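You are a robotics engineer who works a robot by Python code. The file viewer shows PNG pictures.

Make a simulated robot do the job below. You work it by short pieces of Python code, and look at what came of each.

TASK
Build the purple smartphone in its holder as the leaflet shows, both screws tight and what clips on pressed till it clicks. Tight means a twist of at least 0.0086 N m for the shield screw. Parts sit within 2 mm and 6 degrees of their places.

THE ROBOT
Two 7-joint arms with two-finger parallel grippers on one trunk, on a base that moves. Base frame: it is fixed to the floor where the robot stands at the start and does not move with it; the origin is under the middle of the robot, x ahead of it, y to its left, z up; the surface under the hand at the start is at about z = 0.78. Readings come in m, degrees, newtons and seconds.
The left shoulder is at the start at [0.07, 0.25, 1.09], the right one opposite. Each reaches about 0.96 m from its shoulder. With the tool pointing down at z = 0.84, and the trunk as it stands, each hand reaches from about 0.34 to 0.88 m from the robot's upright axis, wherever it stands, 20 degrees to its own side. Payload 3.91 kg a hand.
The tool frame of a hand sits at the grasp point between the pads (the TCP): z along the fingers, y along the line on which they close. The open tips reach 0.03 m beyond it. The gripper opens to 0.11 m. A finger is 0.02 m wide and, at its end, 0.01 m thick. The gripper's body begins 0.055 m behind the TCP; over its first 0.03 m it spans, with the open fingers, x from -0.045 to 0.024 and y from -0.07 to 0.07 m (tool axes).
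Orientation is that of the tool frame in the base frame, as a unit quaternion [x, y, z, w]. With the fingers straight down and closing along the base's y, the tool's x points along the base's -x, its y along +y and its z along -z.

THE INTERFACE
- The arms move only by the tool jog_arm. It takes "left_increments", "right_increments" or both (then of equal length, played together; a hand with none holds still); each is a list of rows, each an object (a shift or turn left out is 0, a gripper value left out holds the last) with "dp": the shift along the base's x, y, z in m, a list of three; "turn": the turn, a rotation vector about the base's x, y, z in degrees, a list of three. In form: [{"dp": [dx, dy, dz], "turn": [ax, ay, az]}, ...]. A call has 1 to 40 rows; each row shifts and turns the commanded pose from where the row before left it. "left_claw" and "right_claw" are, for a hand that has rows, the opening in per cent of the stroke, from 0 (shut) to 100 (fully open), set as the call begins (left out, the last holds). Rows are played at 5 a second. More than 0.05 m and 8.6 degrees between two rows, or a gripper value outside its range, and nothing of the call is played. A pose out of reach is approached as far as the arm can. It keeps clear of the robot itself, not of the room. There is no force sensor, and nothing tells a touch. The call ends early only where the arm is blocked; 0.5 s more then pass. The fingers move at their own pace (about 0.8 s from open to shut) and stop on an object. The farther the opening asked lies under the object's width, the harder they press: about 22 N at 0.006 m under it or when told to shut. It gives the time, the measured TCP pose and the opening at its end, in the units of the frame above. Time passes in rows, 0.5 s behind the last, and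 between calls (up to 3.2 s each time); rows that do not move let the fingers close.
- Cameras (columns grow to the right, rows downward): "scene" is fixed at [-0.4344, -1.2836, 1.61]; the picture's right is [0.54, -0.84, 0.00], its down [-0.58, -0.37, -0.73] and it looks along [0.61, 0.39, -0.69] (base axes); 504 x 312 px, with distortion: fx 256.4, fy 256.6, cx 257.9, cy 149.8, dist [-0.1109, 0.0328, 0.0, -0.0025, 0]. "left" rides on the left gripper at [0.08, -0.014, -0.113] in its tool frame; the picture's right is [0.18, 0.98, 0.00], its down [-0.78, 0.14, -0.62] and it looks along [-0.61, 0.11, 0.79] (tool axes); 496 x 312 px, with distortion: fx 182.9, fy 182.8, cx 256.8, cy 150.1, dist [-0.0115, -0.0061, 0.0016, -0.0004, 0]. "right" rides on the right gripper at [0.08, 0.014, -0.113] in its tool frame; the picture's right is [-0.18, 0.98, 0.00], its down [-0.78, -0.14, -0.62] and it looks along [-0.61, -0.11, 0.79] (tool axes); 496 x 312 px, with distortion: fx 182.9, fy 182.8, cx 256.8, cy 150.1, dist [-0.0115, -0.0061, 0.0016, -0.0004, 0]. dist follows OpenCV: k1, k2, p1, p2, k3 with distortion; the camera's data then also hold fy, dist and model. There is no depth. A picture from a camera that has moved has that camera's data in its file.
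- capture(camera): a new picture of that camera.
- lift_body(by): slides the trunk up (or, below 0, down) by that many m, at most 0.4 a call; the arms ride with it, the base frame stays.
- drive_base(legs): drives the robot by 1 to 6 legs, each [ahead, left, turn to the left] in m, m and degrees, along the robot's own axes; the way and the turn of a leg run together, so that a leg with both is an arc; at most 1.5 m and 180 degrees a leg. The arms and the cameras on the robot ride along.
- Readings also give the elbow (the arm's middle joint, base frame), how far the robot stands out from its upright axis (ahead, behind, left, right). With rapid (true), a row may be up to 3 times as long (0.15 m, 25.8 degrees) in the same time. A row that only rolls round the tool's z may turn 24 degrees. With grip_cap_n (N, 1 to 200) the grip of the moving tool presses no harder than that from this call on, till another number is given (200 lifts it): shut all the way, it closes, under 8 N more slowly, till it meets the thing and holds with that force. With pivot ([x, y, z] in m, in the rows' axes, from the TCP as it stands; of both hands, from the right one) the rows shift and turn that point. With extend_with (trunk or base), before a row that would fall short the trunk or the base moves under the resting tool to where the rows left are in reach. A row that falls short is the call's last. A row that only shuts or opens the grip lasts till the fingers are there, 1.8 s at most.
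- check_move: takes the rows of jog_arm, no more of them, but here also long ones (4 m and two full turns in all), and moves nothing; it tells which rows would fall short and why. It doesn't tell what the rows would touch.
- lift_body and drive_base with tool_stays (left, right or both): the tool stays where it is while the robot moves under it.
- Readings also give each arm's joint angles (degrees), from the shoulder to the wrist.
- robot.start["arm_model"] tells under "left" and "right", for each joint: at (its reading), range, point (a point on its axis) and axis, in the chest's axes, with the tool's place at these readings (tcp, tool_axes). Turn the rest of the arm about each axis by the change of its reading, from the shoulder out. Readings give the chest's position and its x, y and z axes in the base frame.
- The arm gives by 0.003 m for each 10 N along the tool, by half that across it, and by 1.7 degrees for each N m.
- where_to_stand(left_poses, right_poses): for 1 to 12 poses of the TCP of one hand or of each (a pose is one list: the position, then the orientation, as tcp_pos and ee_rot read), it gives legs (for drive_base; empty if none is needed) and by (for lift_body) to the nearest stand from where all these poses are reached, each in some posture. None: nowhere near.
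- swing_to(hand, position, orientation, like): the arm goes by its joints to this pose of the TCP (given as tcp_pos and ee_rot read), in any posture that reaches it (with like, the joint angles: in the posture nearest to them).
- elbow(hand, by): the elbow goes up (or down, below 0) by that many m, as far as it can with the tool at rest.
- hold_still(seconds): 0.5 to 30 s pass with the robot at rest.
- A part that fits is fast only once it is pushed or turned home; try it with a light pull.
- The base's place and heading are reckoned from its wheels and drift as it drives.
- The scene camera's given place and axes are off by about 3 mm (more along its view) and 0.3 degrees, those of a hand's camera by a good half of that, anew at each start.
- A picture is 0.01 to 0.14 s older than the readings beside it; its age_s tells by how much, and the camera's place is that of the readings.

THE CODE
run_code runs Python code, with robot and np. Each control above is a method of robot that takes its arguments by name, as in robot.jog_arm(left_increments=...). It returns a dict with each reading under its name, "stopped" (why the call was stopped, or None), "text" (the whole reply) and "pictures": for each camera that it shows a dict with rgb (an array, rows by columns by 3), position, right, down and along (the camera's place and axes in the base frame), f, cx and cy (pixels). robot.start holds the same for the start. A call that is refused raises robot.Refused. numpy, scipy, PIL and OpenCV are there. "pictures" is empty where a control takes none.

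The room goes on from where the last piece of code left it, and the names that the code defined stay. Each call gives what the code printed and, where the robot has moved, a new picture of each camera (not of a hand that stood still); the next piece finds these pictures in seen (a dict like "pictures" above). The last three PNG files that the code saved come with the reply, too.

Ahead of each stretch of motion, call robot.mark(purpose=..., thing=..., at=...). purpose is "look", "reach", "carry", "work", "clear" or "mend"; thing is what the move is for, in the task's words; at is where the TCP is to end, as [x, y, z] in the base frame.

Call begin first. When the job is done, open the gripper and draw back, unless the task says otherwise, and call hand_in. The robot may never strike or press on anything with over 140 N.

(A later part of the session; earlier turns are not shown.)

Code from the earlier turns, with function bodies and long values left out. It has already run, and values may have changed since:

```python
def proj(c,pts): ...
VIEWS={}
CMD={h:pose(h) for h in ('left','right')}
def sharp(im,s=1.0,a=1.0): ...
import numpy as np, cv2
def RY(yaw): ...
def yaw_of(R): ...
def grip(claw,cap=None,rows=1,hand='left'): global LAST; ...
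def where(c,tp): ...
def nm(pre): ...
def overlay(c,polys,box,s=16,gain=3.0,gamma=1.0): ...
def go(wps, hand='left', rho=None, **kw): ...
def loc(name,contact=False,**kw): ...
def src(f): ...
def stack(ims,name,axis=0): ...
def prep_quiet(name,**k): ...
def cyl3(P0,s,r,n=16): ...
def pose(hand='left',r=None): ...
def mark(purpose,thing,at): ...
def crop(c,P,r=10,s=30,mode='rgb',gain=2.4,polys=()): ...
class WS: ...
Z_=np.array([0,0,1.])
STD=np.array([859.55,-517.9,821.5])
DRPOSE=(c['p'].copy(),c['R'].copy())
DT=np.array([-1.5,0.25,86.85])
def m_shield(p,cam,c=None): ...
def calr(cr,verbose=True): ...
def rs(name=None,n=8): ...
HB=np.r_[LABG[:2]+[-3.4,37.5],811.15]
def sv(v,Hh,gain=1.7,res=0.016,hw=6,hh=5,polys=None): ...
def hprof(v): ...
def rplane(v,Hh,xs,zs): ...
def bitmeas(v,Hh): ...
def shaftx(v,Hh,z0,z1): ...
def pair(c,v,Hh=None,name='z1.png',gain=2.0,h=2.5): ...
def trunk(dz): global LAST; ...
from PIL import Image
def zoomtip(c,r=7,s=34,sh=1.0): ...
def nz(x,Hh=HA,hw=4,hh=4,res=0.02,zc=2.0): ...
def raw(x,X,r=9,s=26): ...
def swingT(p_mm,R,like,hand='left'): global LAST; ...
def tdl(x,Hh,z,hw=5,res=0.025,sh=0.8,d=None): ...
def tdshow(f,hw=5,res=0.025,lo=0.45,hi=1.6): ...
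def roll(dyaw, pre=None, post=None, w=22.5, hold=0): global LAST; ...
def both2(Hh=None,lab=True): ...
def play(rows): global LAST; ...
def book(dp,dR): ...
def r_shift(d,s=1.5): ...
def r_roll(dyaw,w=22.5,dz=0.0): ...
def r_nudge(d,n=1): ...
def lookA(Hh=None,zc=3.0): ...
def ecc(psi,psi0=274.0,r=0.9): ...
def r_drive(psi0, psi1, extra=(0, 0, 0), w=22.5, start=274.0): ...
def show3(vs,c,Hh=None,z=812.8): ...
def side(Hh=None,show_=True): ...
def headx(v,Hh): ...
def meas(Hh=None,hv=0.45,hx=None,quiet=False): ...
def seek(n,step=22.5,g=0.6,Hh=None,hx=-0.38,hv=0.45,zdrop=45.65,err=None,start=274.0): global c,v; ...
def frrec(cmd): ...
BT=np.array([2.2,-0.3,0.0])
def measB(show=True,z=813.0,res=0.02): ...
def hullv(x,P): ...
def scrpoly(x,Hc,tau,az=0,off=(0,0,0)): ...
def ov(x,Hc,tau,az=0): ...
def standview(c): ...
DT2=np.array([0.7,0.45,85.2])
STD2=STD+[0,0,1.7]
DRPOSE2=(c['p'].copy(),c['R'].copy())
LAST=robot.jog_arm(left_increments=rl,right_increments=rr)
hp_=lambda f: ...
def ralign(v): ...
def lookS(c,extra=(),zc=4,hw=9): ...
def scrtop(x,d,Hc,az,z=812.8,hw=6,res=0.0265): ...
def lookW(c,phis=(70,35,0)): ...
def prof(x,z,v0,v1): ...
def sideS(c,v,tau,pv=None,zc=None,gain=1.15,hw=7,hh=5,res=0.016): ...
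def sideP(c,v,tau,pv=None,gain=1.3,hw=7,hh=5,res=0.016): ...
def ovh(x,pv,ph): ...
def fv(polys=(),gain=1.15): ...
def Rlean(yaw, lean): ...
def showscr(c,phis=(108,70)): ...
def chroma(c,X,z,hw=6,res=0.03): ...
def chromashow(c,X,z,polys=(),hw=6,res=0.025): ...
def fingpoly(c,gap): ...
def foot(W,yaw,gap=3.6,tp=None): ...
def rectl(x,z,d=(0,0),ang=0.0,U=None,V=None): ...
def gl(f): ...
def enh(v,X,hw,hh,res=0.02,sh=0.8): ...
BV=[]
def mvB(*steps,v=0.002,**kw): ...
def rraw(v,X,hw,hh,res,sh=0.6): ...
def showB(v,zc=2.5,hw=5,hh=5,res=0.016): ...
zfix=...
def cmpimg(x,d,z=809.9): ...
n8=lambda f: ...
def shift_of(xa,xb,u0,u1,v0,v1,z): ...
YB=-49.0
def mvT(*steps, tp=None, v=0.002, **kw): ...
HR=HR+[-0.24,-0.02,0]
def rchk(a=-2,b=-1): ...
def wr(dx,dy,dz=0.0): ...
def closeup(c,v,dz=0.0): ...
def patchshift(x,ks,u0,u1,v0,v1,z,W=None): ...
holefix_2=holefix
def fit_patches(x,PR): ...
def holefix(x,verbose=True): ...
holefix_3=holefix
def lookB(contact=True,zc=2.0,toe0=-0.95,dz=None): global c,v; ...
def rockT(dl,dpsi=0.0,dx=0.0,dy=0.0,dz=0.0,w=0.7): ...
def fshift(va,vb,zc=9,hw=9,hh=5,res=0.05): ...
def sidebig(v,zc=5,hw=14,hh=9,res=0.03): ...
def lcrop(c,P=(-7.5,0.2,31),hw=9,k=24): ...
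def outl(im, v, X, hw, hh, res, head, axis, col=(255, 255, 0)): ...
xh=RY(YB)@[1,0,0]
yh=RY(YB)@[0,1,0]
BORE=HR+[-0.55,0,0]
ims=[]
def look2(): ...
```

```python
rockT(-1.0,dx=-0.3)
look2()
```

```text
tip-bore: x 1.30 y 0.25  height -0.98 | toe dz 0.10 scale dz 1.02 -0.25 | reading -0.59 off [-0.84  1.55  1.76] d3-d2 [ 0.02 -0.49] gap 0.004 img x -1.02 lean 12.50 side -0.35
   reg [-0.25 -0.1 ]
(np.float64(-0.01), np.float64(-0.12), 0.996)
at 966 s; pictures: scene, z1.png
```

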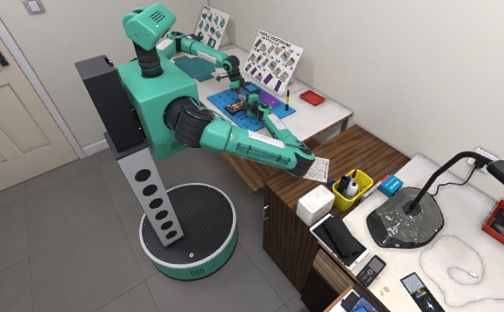

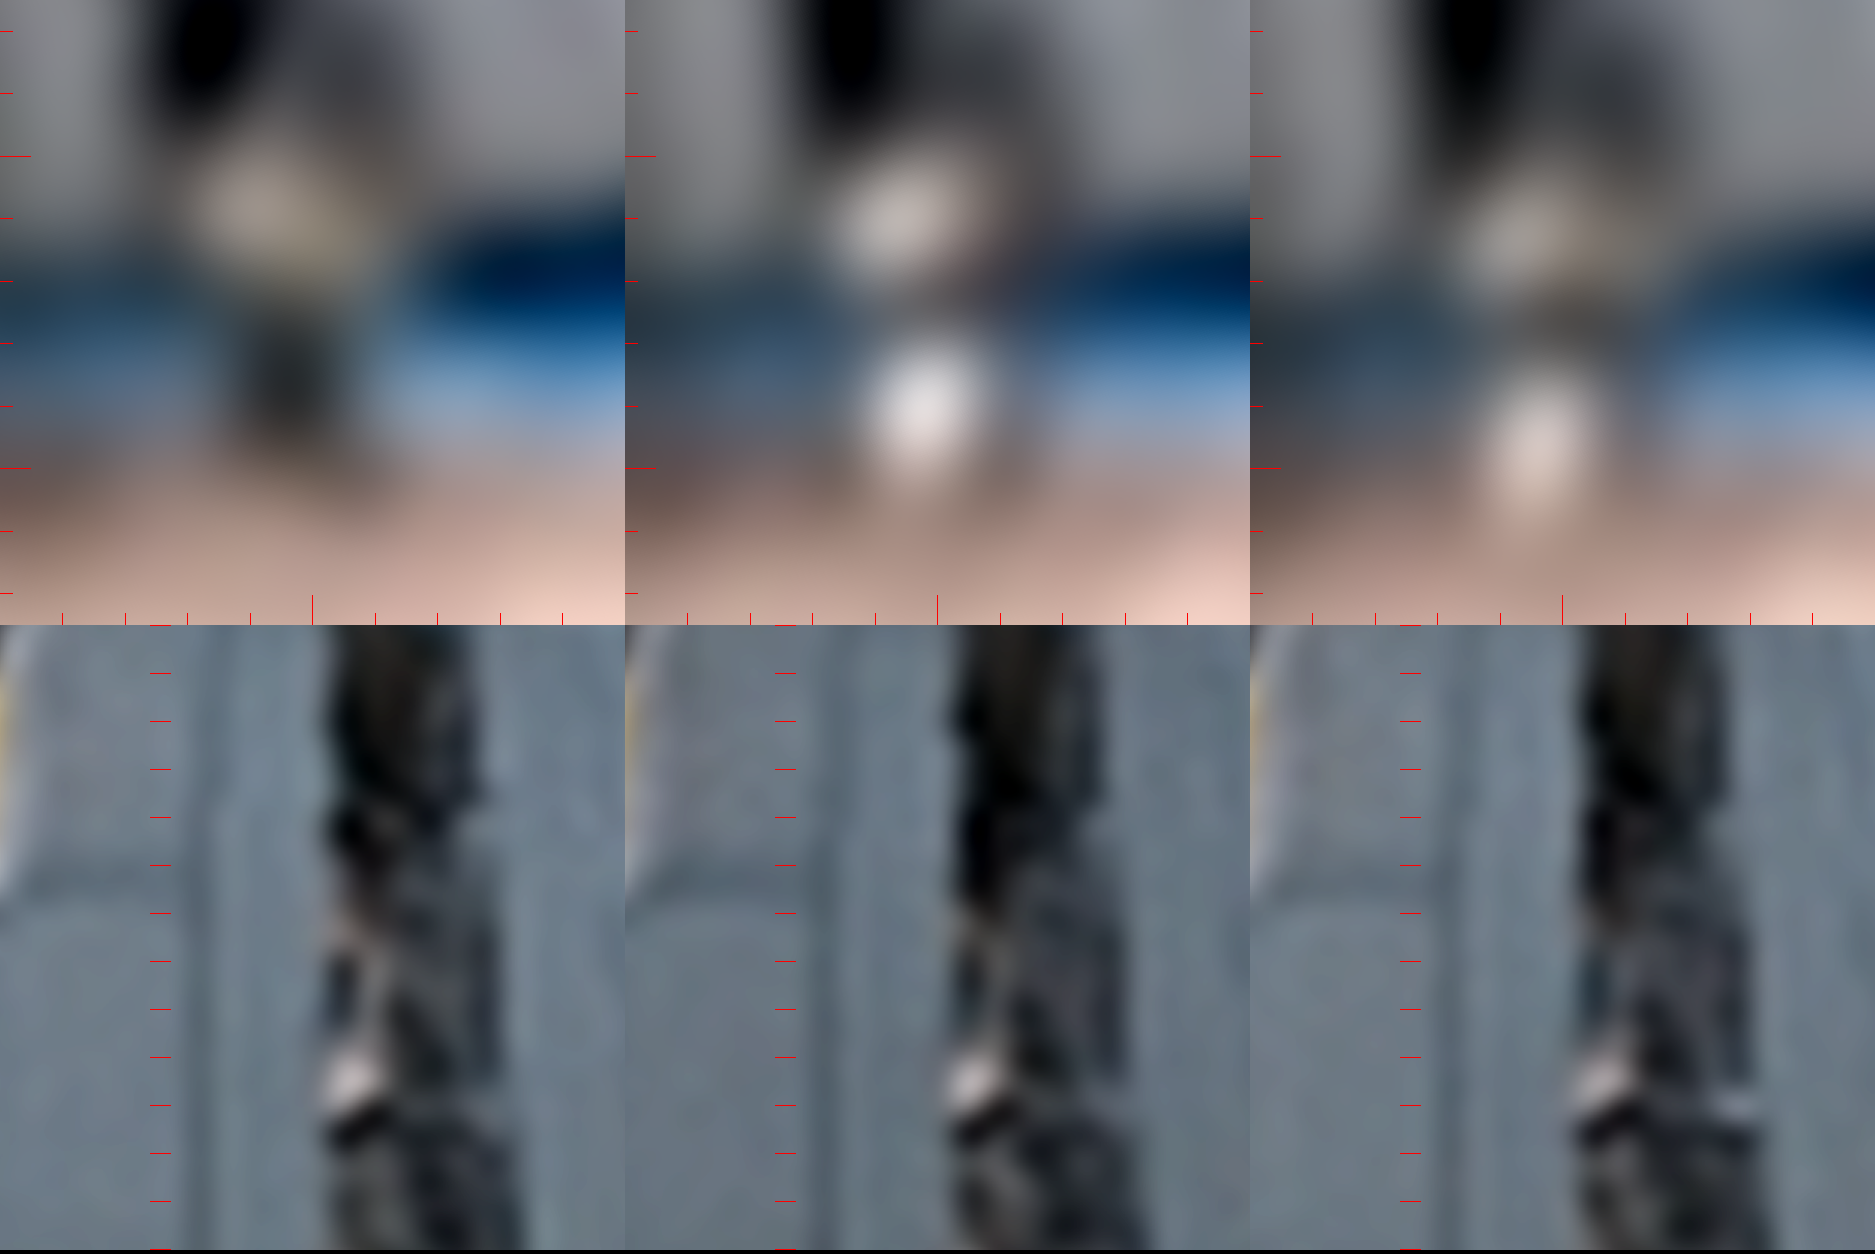

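```python
rockT(-1.2,dx=-0.1)
look2()
```

```text
tip-bore: x 1.16 y 0.10  height -1.33 | toe dz 0.11 scale dz 1.06 -0.09 | reading -1.82 off [-1.13  1.43  1.75] d3-d2 [-0.07 -0.42] gap 0.004 img x -1.07 lean 11.25 side -0.07
   reg [-0.26 -0.08]
(np.float64(-0.04), np.float64(-0.25), 0.993)
at 967 s; pictures: scene, z1.png
```

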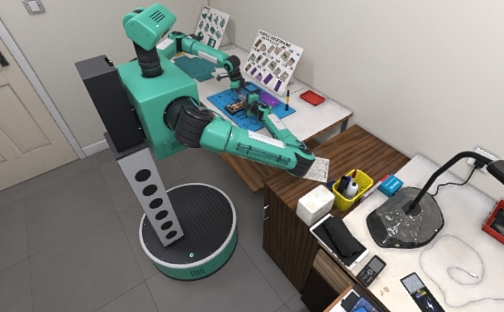

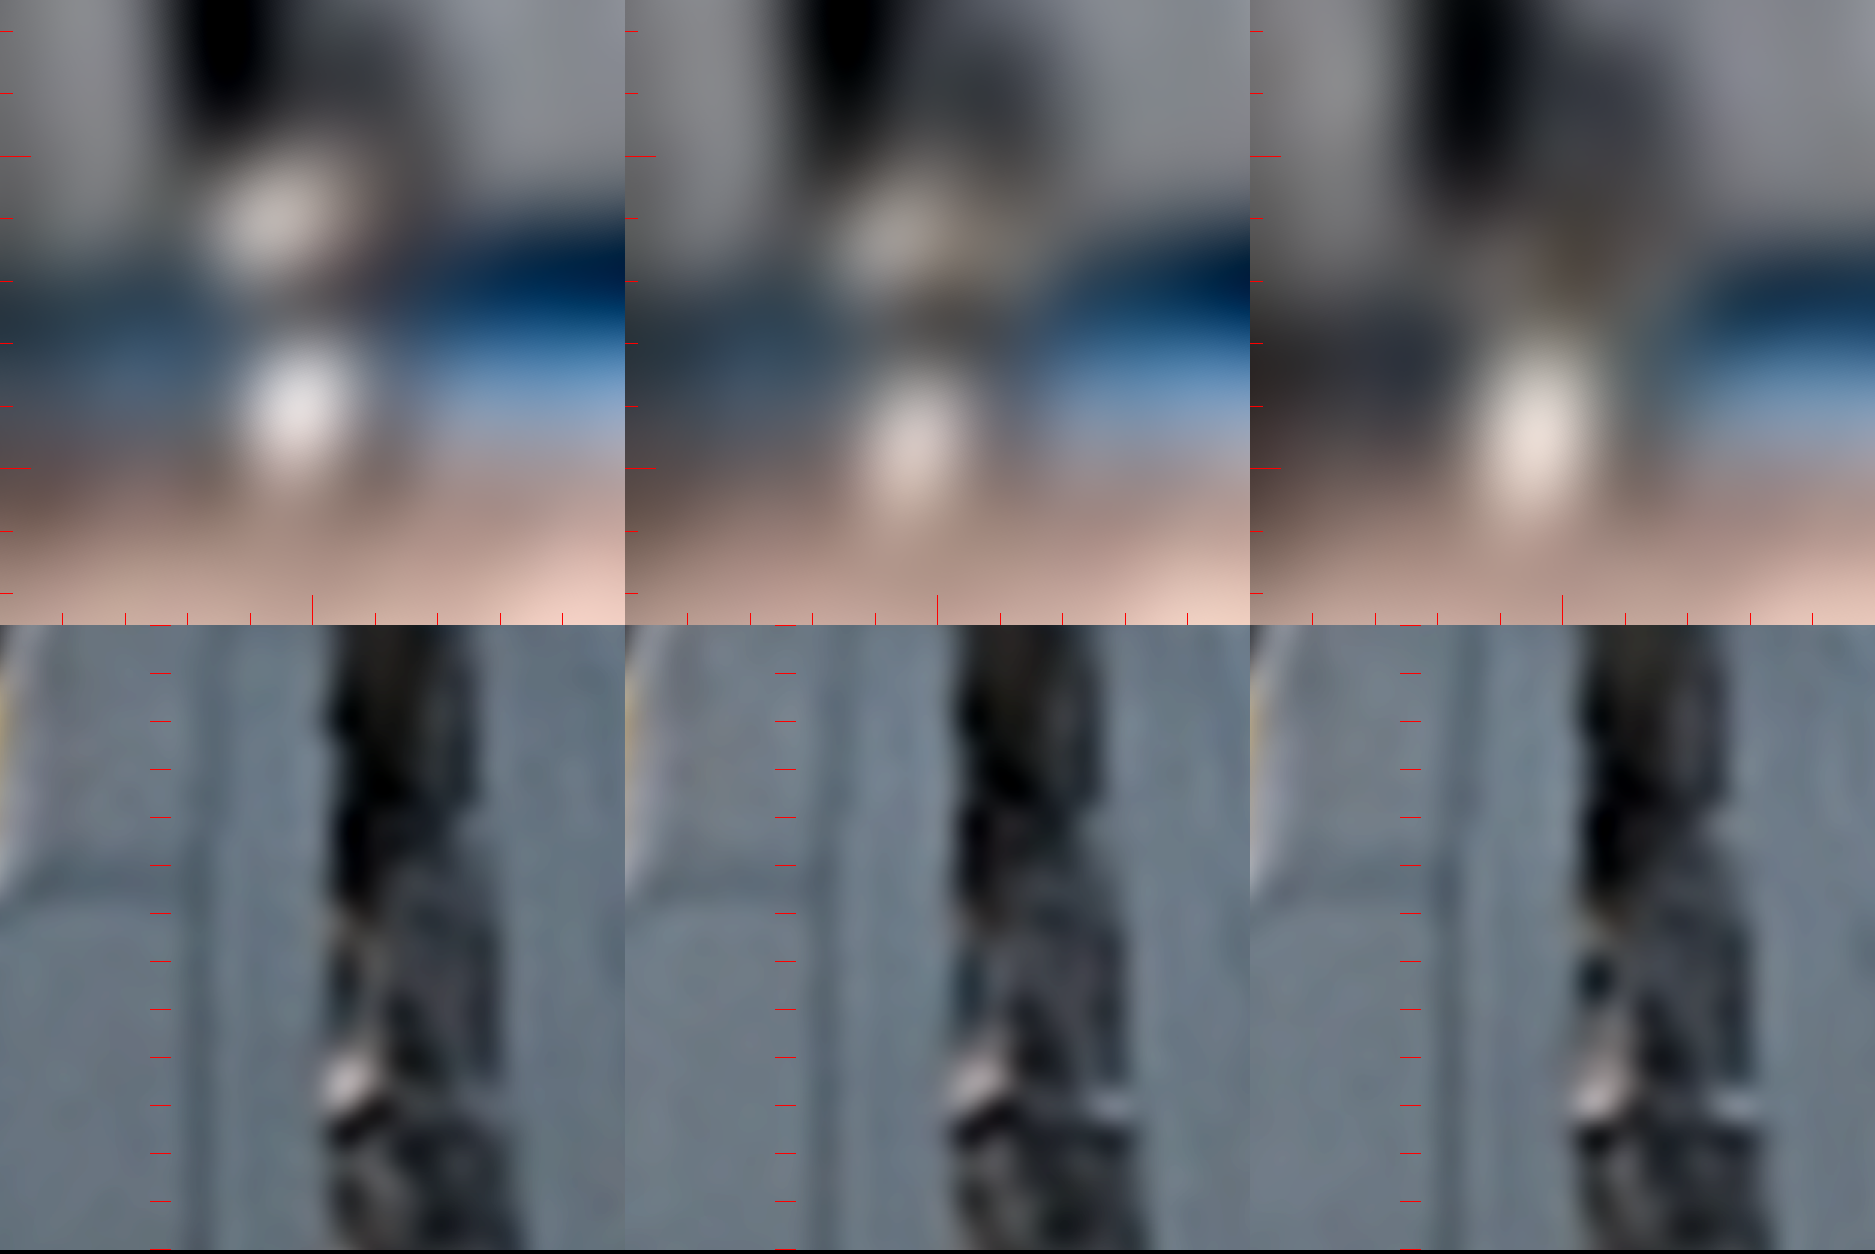

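```python
rockT(-1.5,dx=-0.1)
look2()
```

```text
tip-bore: x 0.33 y -0.04  height -1.72 | toe dz 0.21 scale dz 0.83 -0.12 | reading -3.15 off [-0.42  0.77  1.77] d3-d2 [-0.05 -0.3 ] gap 0.004 img x -0.72 lean 9.75 side -0.52
   reg [-0.28 -0.09]
(np.float64(0.57), np.float64(-0.14), 0.977)
at 968 s; pictures: scene, z1.png
```

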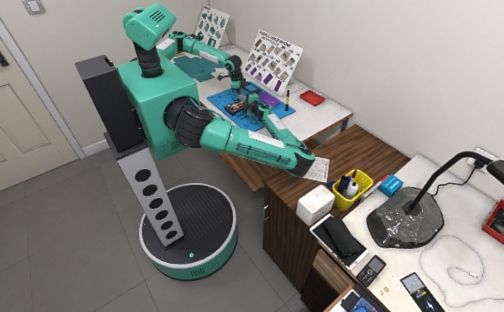

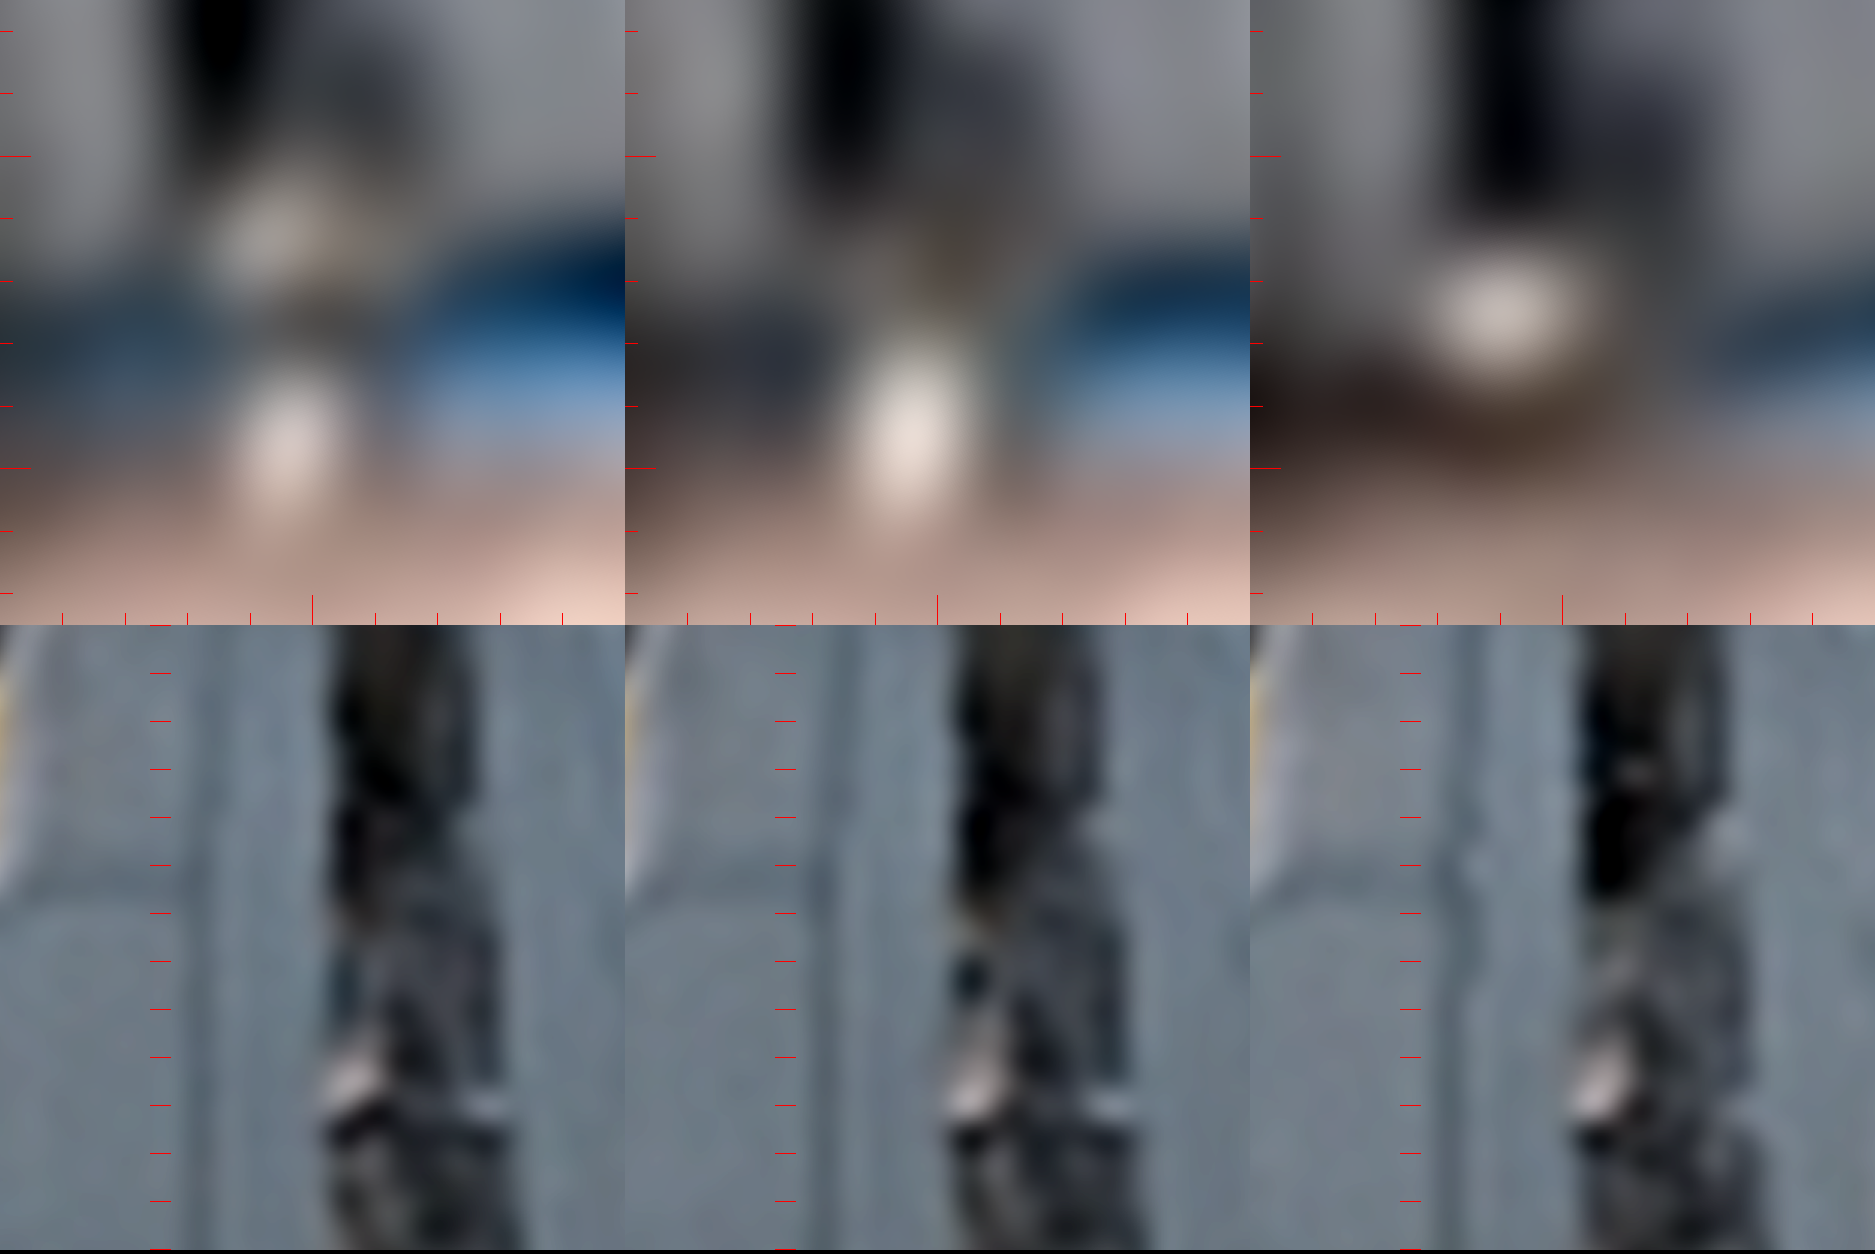

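```python
mark('clear','shield screw',CMD['left'][0]+np.array([0,0,0.04]))
grip(8.5,200,rows=3)
v1=rs(n=16); print(ralign(v1))
p0,R0=CMD['left']
go([(p0+np.array([0,0,0.004]),None,0.008),(p0+np.array([0,0,0.014]),None,0.03)],quiet=True)
v2=rs(n=16); print(ralign(v2))
stack([np.hstack([sidebig(v1),sidebig(v2)])],'z1.png',axis=0)
print(pose('left')[0]*1e3)
```

```text
t=968.6 gap 0.0098 None
(array([-0.2495104 , -0.14900463]), np.float32(0.98096055))
(array([-0.35421715, -0.3822338 ]), np.float32(0.98105925))
[ 702.53970373 -301.01202001  853.2       ]
at 969 s; pictures: scene, left, z1.png
```

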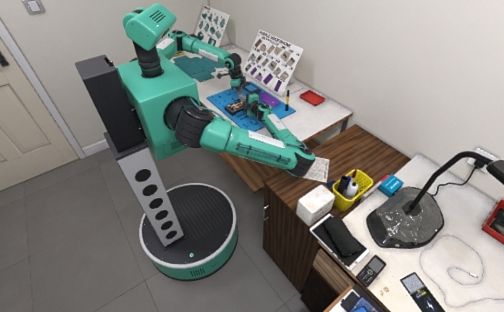

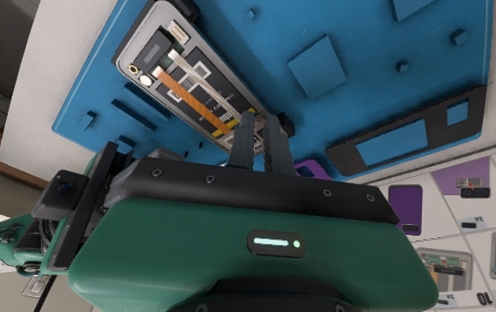

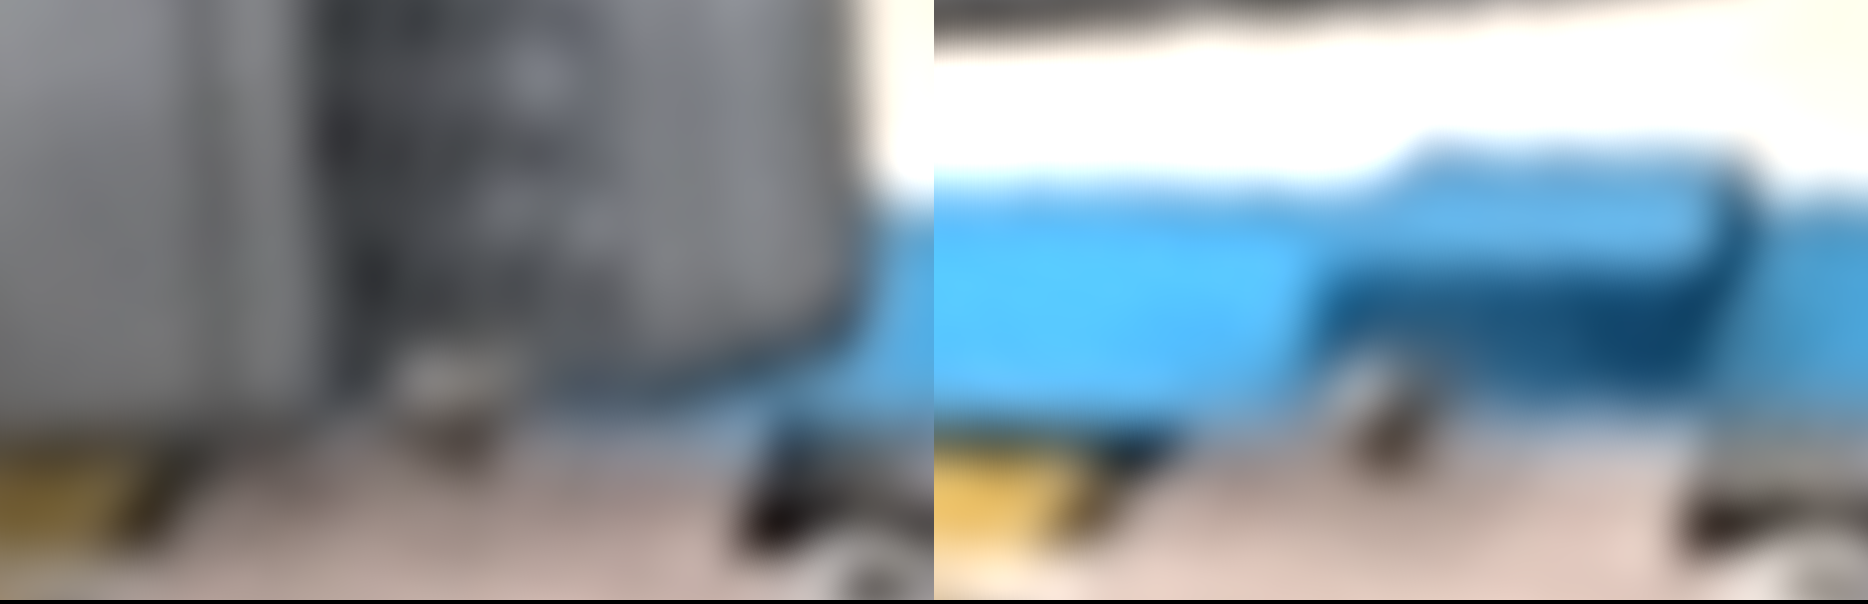

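```python
VB_IN=v2
X=HR+[0,0,2.0]; ims=[]
for vv in (v1,v2):
    f_=rraw(vv,X,5,4,0.016,sh=1.2); a=(np.clip((f_-20)/150,0,1)*255).astype(np.uint8).copy()
    g_=np.clip((f_[...,2]-f_[...,0]+10)/(f_.mean(2)+5)/0.9,0,1); g_=np.repeat((255-g_*255)[...,None],3,2).astype(np.uint8).copy()
    head=HR+[-0.35,0,2.0]
    ims.append(np.hstack([outl(a,vv,X,5,4,0.016,head,[0,0,-1]),outl(g_,vv,X,5,4,0.016,head,[0,0,-1],(255,0,0))]))
stack(ims,'z1.png',axis=0)
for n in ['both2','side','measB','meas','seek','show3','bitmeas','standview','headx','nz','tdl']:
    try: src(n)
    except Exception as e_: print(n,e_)
```

```text
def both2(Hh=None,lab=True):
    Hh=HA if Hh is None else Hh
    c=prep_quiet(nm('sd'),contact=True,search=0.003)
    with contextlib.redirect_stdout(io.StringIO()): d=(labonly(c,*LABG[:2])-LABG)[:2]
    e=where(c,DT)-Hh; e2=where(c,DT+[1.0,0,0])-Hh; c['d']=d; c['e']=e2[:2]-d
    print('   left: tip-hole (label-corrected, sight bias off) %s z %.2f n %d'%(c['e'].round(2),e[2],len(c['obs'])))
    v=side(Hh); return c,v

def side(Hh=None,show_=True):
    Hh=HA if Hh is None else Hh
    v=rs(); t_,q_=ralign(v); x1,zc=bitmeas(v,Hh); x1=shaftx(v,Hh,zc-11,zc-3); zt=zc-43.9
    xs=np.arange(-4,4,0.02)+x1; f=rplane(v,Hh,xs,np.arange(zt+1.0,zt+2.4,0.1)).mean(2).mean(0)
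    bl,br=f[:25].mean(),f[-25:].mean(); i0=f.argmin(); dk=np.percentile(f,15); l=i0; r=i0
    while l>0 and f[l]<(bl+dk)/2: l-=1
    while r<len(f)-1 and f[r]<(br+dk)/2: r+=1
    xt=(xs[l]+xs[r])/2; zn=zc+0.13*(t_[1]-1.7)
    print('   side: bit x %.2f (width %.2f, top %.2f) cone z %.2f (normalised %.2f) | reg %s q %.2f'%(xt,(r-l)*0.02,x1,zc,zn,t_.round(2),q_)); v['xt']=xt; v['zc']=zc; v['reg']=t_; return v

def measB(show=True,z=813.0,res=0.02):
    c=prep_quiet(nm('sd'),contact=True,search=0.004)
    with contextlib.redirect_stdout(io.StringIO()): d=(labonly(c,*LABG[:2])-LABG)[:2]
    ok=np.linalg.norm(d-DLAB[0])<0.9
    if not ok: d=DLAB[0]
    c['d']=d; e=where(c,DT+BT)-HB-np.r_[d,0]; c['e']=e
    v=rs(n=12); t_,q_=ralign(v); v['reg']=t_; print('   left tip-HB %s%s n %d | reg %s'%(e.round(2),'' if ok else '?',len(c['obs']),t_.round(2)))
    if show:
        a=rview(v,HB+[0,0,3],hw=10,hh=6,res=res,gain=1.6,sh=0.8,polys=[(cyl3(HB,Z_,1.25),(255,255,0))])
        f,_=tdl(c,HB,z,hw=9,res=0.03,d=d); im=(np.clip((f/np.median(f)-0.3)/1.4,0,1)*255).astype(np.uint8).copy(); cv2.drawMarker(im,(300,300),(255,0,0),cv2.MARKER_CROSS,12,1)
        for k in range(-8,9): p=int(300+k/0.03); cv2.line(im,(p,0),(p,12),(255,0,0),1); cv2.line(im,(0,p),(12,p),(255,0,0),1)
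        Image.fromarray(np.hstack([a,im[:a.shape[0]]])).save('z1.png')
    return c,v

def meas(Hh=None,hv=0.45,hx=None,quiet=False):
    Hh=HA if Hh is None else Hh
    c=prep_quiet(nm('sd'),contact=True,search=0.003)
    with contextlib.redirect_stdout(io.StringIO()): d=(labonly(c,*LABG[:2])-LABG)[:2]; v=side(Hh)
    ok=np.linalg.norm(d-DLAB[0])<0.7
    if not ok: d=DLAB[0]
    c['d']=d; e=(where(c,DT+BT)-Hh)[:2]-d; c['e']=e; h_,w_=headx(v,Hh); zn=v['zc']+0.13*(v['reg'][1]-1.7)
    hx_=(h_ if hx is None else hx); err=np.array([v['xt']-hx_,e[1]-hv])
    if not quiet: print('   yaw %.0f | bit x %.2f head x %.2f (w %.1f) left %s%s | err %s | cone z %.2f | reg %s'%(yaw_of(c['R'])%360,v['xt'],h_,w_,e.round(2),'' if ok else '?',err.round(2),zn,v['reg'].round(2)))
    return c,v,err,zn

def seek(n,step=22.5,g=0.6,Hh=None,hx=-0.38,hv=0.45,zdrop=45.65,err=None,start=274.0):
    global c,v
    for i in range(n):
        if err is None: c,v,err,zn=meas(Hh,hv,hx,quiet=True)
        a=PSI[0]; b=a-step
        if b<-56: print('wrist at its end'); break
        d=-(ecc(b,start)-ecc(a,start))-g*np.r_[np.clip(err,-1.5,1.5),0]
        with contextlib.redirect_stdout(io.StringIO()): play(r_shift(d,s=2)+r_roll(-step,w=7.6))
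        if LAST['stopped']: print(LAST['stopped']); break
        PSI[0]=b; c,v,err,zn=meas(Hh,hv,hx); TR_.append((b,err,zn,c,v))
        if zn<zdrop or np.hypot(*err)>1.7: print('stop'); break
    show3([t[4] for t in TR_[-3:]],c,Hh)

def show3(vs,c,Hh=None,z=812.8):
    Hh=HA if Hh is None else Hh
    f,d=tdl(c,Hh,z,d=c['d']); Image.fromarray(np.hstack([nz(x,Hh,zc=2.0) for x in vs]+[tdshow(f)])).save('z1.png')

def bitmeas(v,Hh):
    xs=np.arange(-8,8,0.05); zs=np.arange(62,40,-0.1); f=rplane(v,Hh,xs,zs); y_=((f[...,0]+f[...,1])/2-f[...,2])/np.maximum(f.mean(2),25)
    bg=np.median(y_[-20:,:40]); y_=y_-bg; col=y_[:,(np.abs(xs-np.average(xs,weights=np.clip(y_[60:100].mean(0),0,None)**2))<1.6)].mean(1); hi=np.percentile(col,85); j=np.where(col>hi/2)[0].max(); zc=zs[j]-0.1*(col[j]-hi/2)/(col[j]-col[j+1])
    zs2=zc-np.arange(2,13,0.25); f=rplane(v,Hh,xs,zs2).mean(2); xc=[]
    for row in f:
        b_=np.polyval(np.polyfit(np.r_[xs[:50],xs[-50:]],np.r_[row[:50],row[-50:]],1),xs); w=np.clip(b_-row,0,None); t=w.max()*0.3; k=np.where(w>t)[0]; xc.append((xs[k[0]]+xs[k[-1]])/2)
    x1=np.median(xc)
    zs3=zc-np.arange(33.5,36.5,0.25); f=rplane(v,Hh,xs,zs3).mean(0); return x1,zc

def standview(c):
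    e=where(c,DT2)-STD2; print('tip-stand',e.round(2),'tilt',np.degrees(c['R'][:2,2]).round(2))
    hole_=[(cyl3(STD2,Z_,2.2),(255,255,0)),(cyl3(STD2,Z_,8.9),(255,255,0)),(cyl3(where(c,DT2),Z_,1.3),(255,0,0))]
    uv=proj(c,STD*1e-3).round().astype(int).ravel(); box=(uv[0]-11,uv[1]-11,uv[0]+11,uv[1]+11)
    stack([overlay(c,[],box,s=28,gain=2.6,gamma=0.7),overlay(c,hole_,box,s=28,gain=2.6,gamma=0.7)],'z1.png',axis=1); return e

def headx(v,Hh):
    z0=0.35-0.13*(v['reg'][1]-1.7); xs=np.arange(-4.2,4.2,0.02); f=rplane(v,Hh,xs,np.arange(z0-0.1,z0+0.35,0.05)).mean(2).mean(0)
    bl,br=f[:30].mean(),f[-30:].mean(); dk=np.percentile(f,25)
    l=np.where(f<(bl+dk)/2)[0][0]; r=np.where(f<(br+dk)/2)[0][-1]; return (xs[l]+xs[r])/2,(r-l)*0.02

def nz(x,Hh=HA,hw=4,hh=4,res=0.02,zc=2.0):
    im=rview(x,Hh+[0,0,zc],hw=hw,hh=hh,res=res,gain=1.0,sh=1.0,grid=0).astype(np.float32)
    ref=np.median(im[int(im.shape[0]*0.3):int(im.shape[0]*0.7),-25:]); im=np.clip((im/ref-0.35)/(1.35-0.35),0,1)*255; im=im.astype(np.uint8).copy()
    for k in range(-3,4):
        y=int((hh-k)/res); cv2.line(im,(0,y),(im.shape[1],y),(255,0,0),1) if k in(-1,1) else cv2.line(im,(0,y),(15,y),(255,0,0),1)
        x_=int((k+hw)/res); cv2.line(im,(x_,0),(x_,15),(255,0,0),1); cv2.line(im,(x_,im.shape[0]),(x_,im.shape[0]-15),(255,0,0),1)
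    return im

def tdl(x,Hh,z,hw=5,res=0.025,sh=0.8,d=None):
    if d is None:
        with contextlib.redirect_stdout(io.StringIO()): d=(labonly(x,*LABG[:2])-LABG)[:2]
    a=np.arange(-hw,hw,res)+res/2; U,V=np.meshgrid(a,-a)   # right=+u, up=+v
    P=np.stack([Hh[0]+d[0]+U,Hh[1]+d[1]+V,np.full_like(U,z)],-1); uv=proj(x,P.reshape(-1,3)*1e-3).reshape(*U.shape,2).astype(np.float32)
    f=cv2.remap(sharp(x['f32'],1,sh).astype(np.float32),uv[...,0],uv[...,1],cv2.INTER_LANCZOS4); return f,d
at 969 s; pictures: z1.png
```

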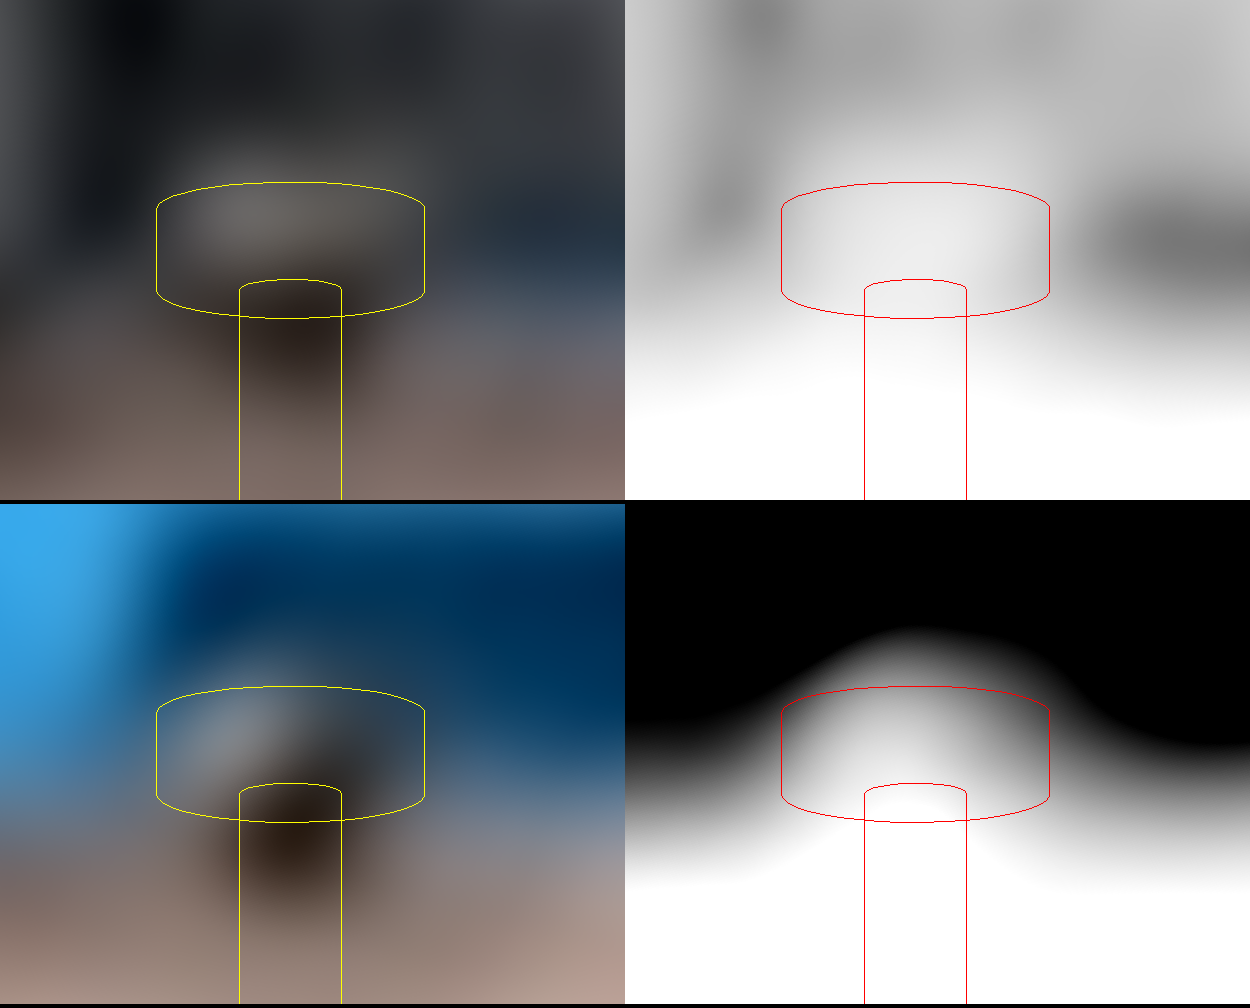

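```python
c=prep_quiet(nm('top'))
x=zfix(c,c['p'][2]*1e3+0.3); dh=0.65*holefix_3(x)+0.35*holefix_2(x); print(dh,c['p']*1e3)
f_,_=tdl(x,HB,813.5,hw=9,res=0.03,d=dh); im=(np.clip((f_/np.median(f_)-0.3)/1.4,0,1)*255).astype(np.uint8).copy(); cv2.circle(im,(300,300),int(2.15/0.03),(255,0,0),1)
Image.fromarray(im).save('z1.png')
print(DRPOSE,DRPOSE2,STD,STD2,DT,BT,DT2)
print([k for k in VIEWS if k.startswith(('dr','st_'))])
for k in ['drback','st_464','st_465']: print(k,(VIEWS[k]['p']*1e3).round(1),round(yaw_of(VIEWS[k]['R']),1),VIEWS[k]['gap'])
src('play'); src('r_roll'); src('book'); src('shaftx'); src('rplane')
print(LAST['left_joint angles'],LAST['chest position'])
```

```text
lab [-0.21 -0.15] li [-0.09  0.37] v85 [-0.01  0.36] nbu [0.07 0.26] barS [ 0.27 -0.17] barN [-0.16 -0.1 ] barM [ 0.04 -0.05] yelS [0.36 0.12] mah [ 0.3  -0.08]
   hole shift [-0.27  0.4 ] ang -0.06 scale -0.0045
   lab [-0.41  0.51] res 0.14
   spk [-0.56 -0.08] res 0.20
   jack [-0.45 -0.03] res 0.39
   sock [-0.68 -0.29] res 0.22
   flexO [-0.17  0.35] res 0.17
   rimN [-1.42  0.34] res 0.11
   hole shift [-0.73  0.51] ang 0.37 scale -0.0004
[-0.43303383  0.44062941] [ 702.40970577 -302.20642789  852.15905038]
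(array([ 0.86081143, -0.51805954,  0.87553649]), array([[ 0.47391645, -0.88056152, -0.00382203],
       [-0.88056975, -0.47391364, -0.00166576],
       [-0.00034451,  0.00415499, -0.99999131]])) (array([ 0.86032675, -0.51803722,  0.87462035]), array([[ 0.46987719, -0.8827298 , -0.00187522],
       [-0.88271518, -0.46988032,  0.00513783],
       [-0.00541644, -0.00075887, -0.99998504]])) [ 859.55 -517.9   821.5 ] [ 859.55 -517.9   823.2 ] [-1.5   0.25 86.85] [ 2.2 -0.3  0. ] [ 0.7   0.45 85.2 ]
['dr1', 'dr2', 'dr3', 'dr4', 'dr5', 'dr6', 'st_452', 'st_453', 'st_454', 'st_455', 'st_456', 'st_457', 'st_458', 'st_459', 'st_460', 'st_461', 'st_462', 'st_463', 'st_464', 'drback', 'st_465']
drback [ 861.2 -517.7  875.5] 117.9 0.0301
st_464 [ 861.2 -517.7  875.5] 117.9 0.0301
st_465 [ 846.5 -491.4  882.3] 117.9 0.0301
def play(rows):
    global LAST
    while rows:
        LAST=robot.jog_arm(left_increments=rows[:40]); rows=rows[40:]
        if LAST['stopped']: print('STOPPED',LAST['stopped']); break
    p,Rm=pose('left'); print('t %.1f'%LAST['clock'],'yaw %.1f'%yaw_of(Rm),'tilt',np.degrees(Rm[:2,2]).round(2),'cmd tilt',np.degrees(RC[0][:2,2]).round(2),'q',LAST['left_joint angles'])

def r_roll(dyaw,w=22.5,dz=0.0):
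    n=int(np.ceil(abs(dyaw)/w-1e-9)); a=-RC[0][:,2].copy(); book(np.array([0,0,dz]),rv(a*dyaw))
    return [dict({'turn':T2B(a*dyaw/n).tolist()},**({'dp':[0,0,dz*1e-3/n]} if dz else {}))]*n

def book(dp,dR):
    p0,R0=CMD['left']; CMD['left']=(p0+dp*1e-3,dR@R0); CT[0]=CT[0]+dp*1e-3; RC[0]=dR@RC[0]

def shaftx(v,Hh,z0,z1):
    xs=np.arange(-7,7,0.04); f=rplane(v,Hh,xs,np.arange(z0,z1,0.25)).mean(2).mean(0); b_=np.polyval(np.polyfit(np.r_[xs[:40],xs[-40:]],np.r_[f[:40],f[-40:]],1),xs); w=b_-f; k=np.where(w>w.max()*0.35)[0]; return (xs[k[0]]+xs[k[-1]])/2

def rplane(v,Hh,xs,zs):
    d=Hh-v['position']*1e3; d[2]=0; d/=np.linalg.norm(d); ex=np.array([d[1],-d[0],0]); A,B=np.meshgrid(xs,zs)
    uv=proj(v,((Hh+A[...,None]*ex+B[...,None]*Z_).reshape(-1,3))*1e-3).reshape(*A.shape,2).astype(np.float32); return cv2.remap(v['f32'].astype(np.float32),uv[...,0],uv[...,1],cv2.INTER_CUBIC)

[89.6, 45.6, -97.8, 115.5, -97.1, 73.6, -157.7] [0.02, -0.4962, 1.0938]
at 969 s; pictures: z1.png
```

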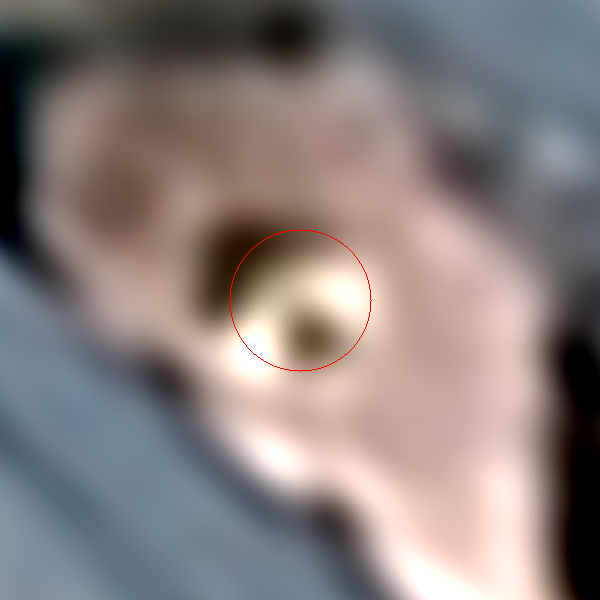

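```python
mark('reach','screwdriver',DRPOSE[0])
p0,R0=CMD['left']
wps=[(np.array([0.715,-0.303,0.872]),RY(-35)),(np.array([0.775,-0.335,0.887]),RY(20)),(np.array([0.815,-0.420,0.893]),RY(80)),(np.array([0.8425,-0.4845,0.880]),RY(118.2))]
print(go(wps,check=True))
```

```text
25 every row is in reach
{'stopped': None, 'text': 'every row is in reach', 'every row is in reach': '', 'pictures': {}}
at 969 s; pictures: scene
```

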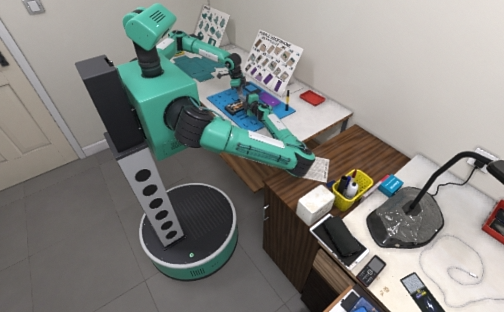

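```python
go(wps,claw=27,rho=0)
c=loc(nm('st'))
uv=proj(c,np.array([[0.85955,-0.5179,0.85]]))[0].round().astype(int); box=(uv[0]-45,uv[1]-60,uv[0]+45,uv[1]+60)
def drv_polys(top=(859.55,-517.9)):
    return [(cyl3(np.r_[top,z_],Z_,r_),(255,255,0)) for z_,r_ in ((823.2,8.9),(845,6.6),(875,6.6))]
stack([overlay(VIEWS['st_465'],drv_polys(),box,s=8,gain=1.8,gamma=0.8),overlay(c,drv_polys(),box,s=8,gain=1.8,gamma=0.8)],'z1.png',axis=1)
```

```text
t=974.9 p [ 0.8416 -0.487   0.8813] err mm [-0.9 -2.5  1.3] deg [-0.21  0.08 -0.02] gap 0.0299 q [92.5, 8.1, -96.8, 68.5, -85.3, 84.5, -0.6]
pose [ 842.03 -486.51  880.9 ] sd [0.24 0.25 0.5 ] n 5 rms px 0.31 d_read [ 0.43 -0.07 -0.34 -0.01  0.01 -0.05] bad [('Edeco1', [-0.2, 0.9])]
  act-cmd [-0.47 -2.01  0.9 ] deg [-0.22  0.12  0.02] yaw 118.22 tool z [-0.0021 -0.0039 -1.    ] TIP [ 841.96 -486.62  850.9 ]
  off-mean [-0.47 -2.01  0.9 ]
at 975 s; pictures: scene, left, z1.png
```

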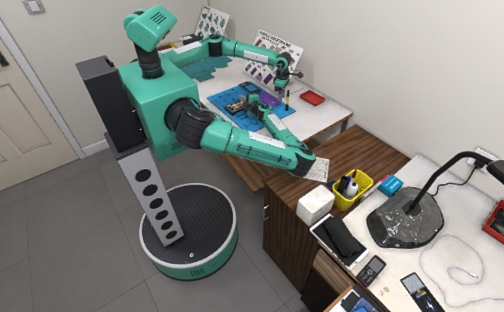

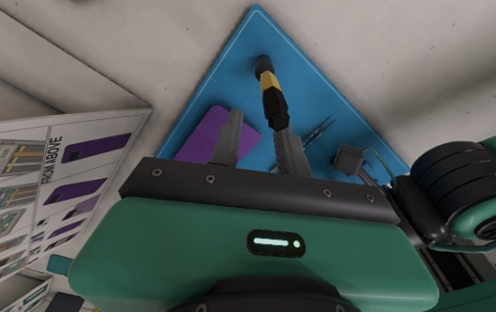

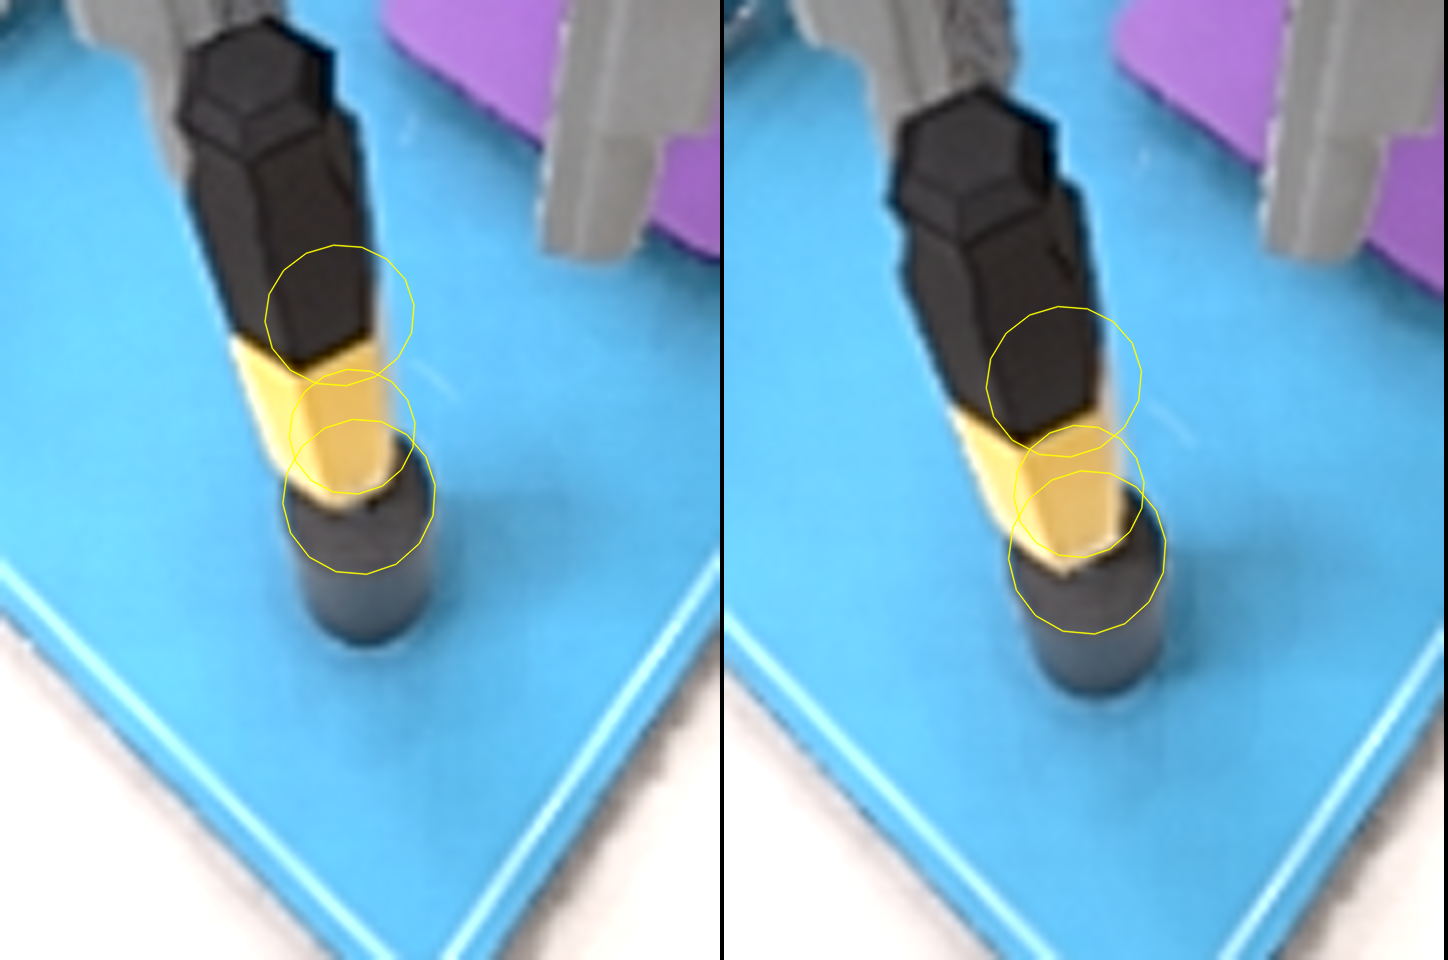

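```python
c_st=c
for k in ['dr1','dr2','dr3','dr4','dr5','dr6']: print(k,(VIEWS[k]['p']*1e3).round(1),round(yaw_of(VIEWS[k]['R']),1),VIEWS[k]['gap'])
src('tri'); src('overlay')
def crop(v,box,s=7,g=2.6):
    x0,y0,x1,y1=box; f_=v['f32'][y0:y1,x0:x1]; im=(np.clip(f_*g/255,0,1)**0.7*255).astype(np.uint8); im=cv2.resize(im,None,fx=s,fy=s,interpolation=cv2.INTER_CUBIC)
    for x_ in range((x0//10+1)*10,x1,10): cv2.line(im,(int((x_-x0+.5)*s),0),(int((x_-x0+.5)*s),10),(255,0,0),1); cv2.putText(im,str(x_),(int((x_-x0)*s)-10,24),0,0.4,(255,0,0))
    for y_ in range((y0//10+1)*10,y1,10): cv2.line(im,(0,int((y_-y0+.5)*s)),(10,int((y_-y0+.5)*s)),(255,0,0),1); cv2.putText(im,str(y_),(12,int((y_-y0+.5)*s)+4),0,0.4,(255,0,0))
    return im
box=(235,50,305,200)
stack([crop(VIEWS['drback'],box),crop(VIEWS['st_465'],box),crop(c_st,box),crop(VIEWS['dr4'],box)],'z1.png',axis=1)
```

```text
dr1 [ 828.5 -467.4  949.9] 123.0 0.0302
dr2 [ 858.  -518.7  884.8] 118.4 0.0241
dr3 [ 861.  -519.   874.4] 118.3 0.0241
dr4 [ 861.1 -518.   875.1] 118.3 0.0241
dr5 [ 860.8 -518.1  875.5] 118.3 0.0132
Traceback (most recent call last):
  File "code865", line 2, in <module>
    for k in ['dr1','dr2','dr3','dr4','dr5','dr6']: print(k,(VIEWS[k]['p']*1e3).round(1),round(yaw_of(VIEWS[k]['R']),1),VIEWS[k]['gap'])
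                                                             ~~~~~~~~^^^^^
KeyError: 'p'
at 975 s; pictures: none, as the robot has not moved
```

```python
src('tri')
def crop(v,box,s=7,g=2.6):
    x0,y0,x1,y1=box; f_=v['f32'][y0:y1,x0:x1]; im=(np.clip(f_*g/255,0,1)**0.7*255).astype(np.uint8); im=cv2.resize(im,None,fx=s,fy=s,interpolation=cv2.INTER_CUBIC)
    for x_ in range((x0//10+1)*10,x1,10): cv2.line(im,(int((x_-x0+.5)*s),0),(int((x_-x0+.5)*s),10),(255,0,0),1); cv2.putText(im,str(x_),(int((x_-x0)*s)-10,24),0,0.4,(255,0,0))
    for y_ in range((y0//10+1)*10,y1,10): cv2.line(im,(0,int((y_-y0+.5)*s)),(10,int((y_-y0+.5)*s)),(255,0,0),1); cv2.putText(im,str(y_),(12,int((y_-y0+.5)*s)+4),0,0.4,(255,0,0))
    return im
box=(238,50,304,210)
stack([crop(VIEWS['drback'],box),crop(c_st,box),crop(VIEWS['dr4'],box),crop(VIEWS['dr5'],box)],'z1.png',axis=1)
```

```text
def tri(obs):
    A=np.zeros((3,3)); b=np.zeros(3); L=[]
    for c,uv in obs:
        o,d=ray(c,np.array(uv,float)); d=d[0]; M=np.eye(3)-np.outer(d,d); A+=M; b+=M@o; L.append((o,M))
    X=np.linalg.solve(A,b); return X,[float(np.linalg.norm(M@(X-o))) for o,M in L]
at 975 s; pictures: z1.png
```

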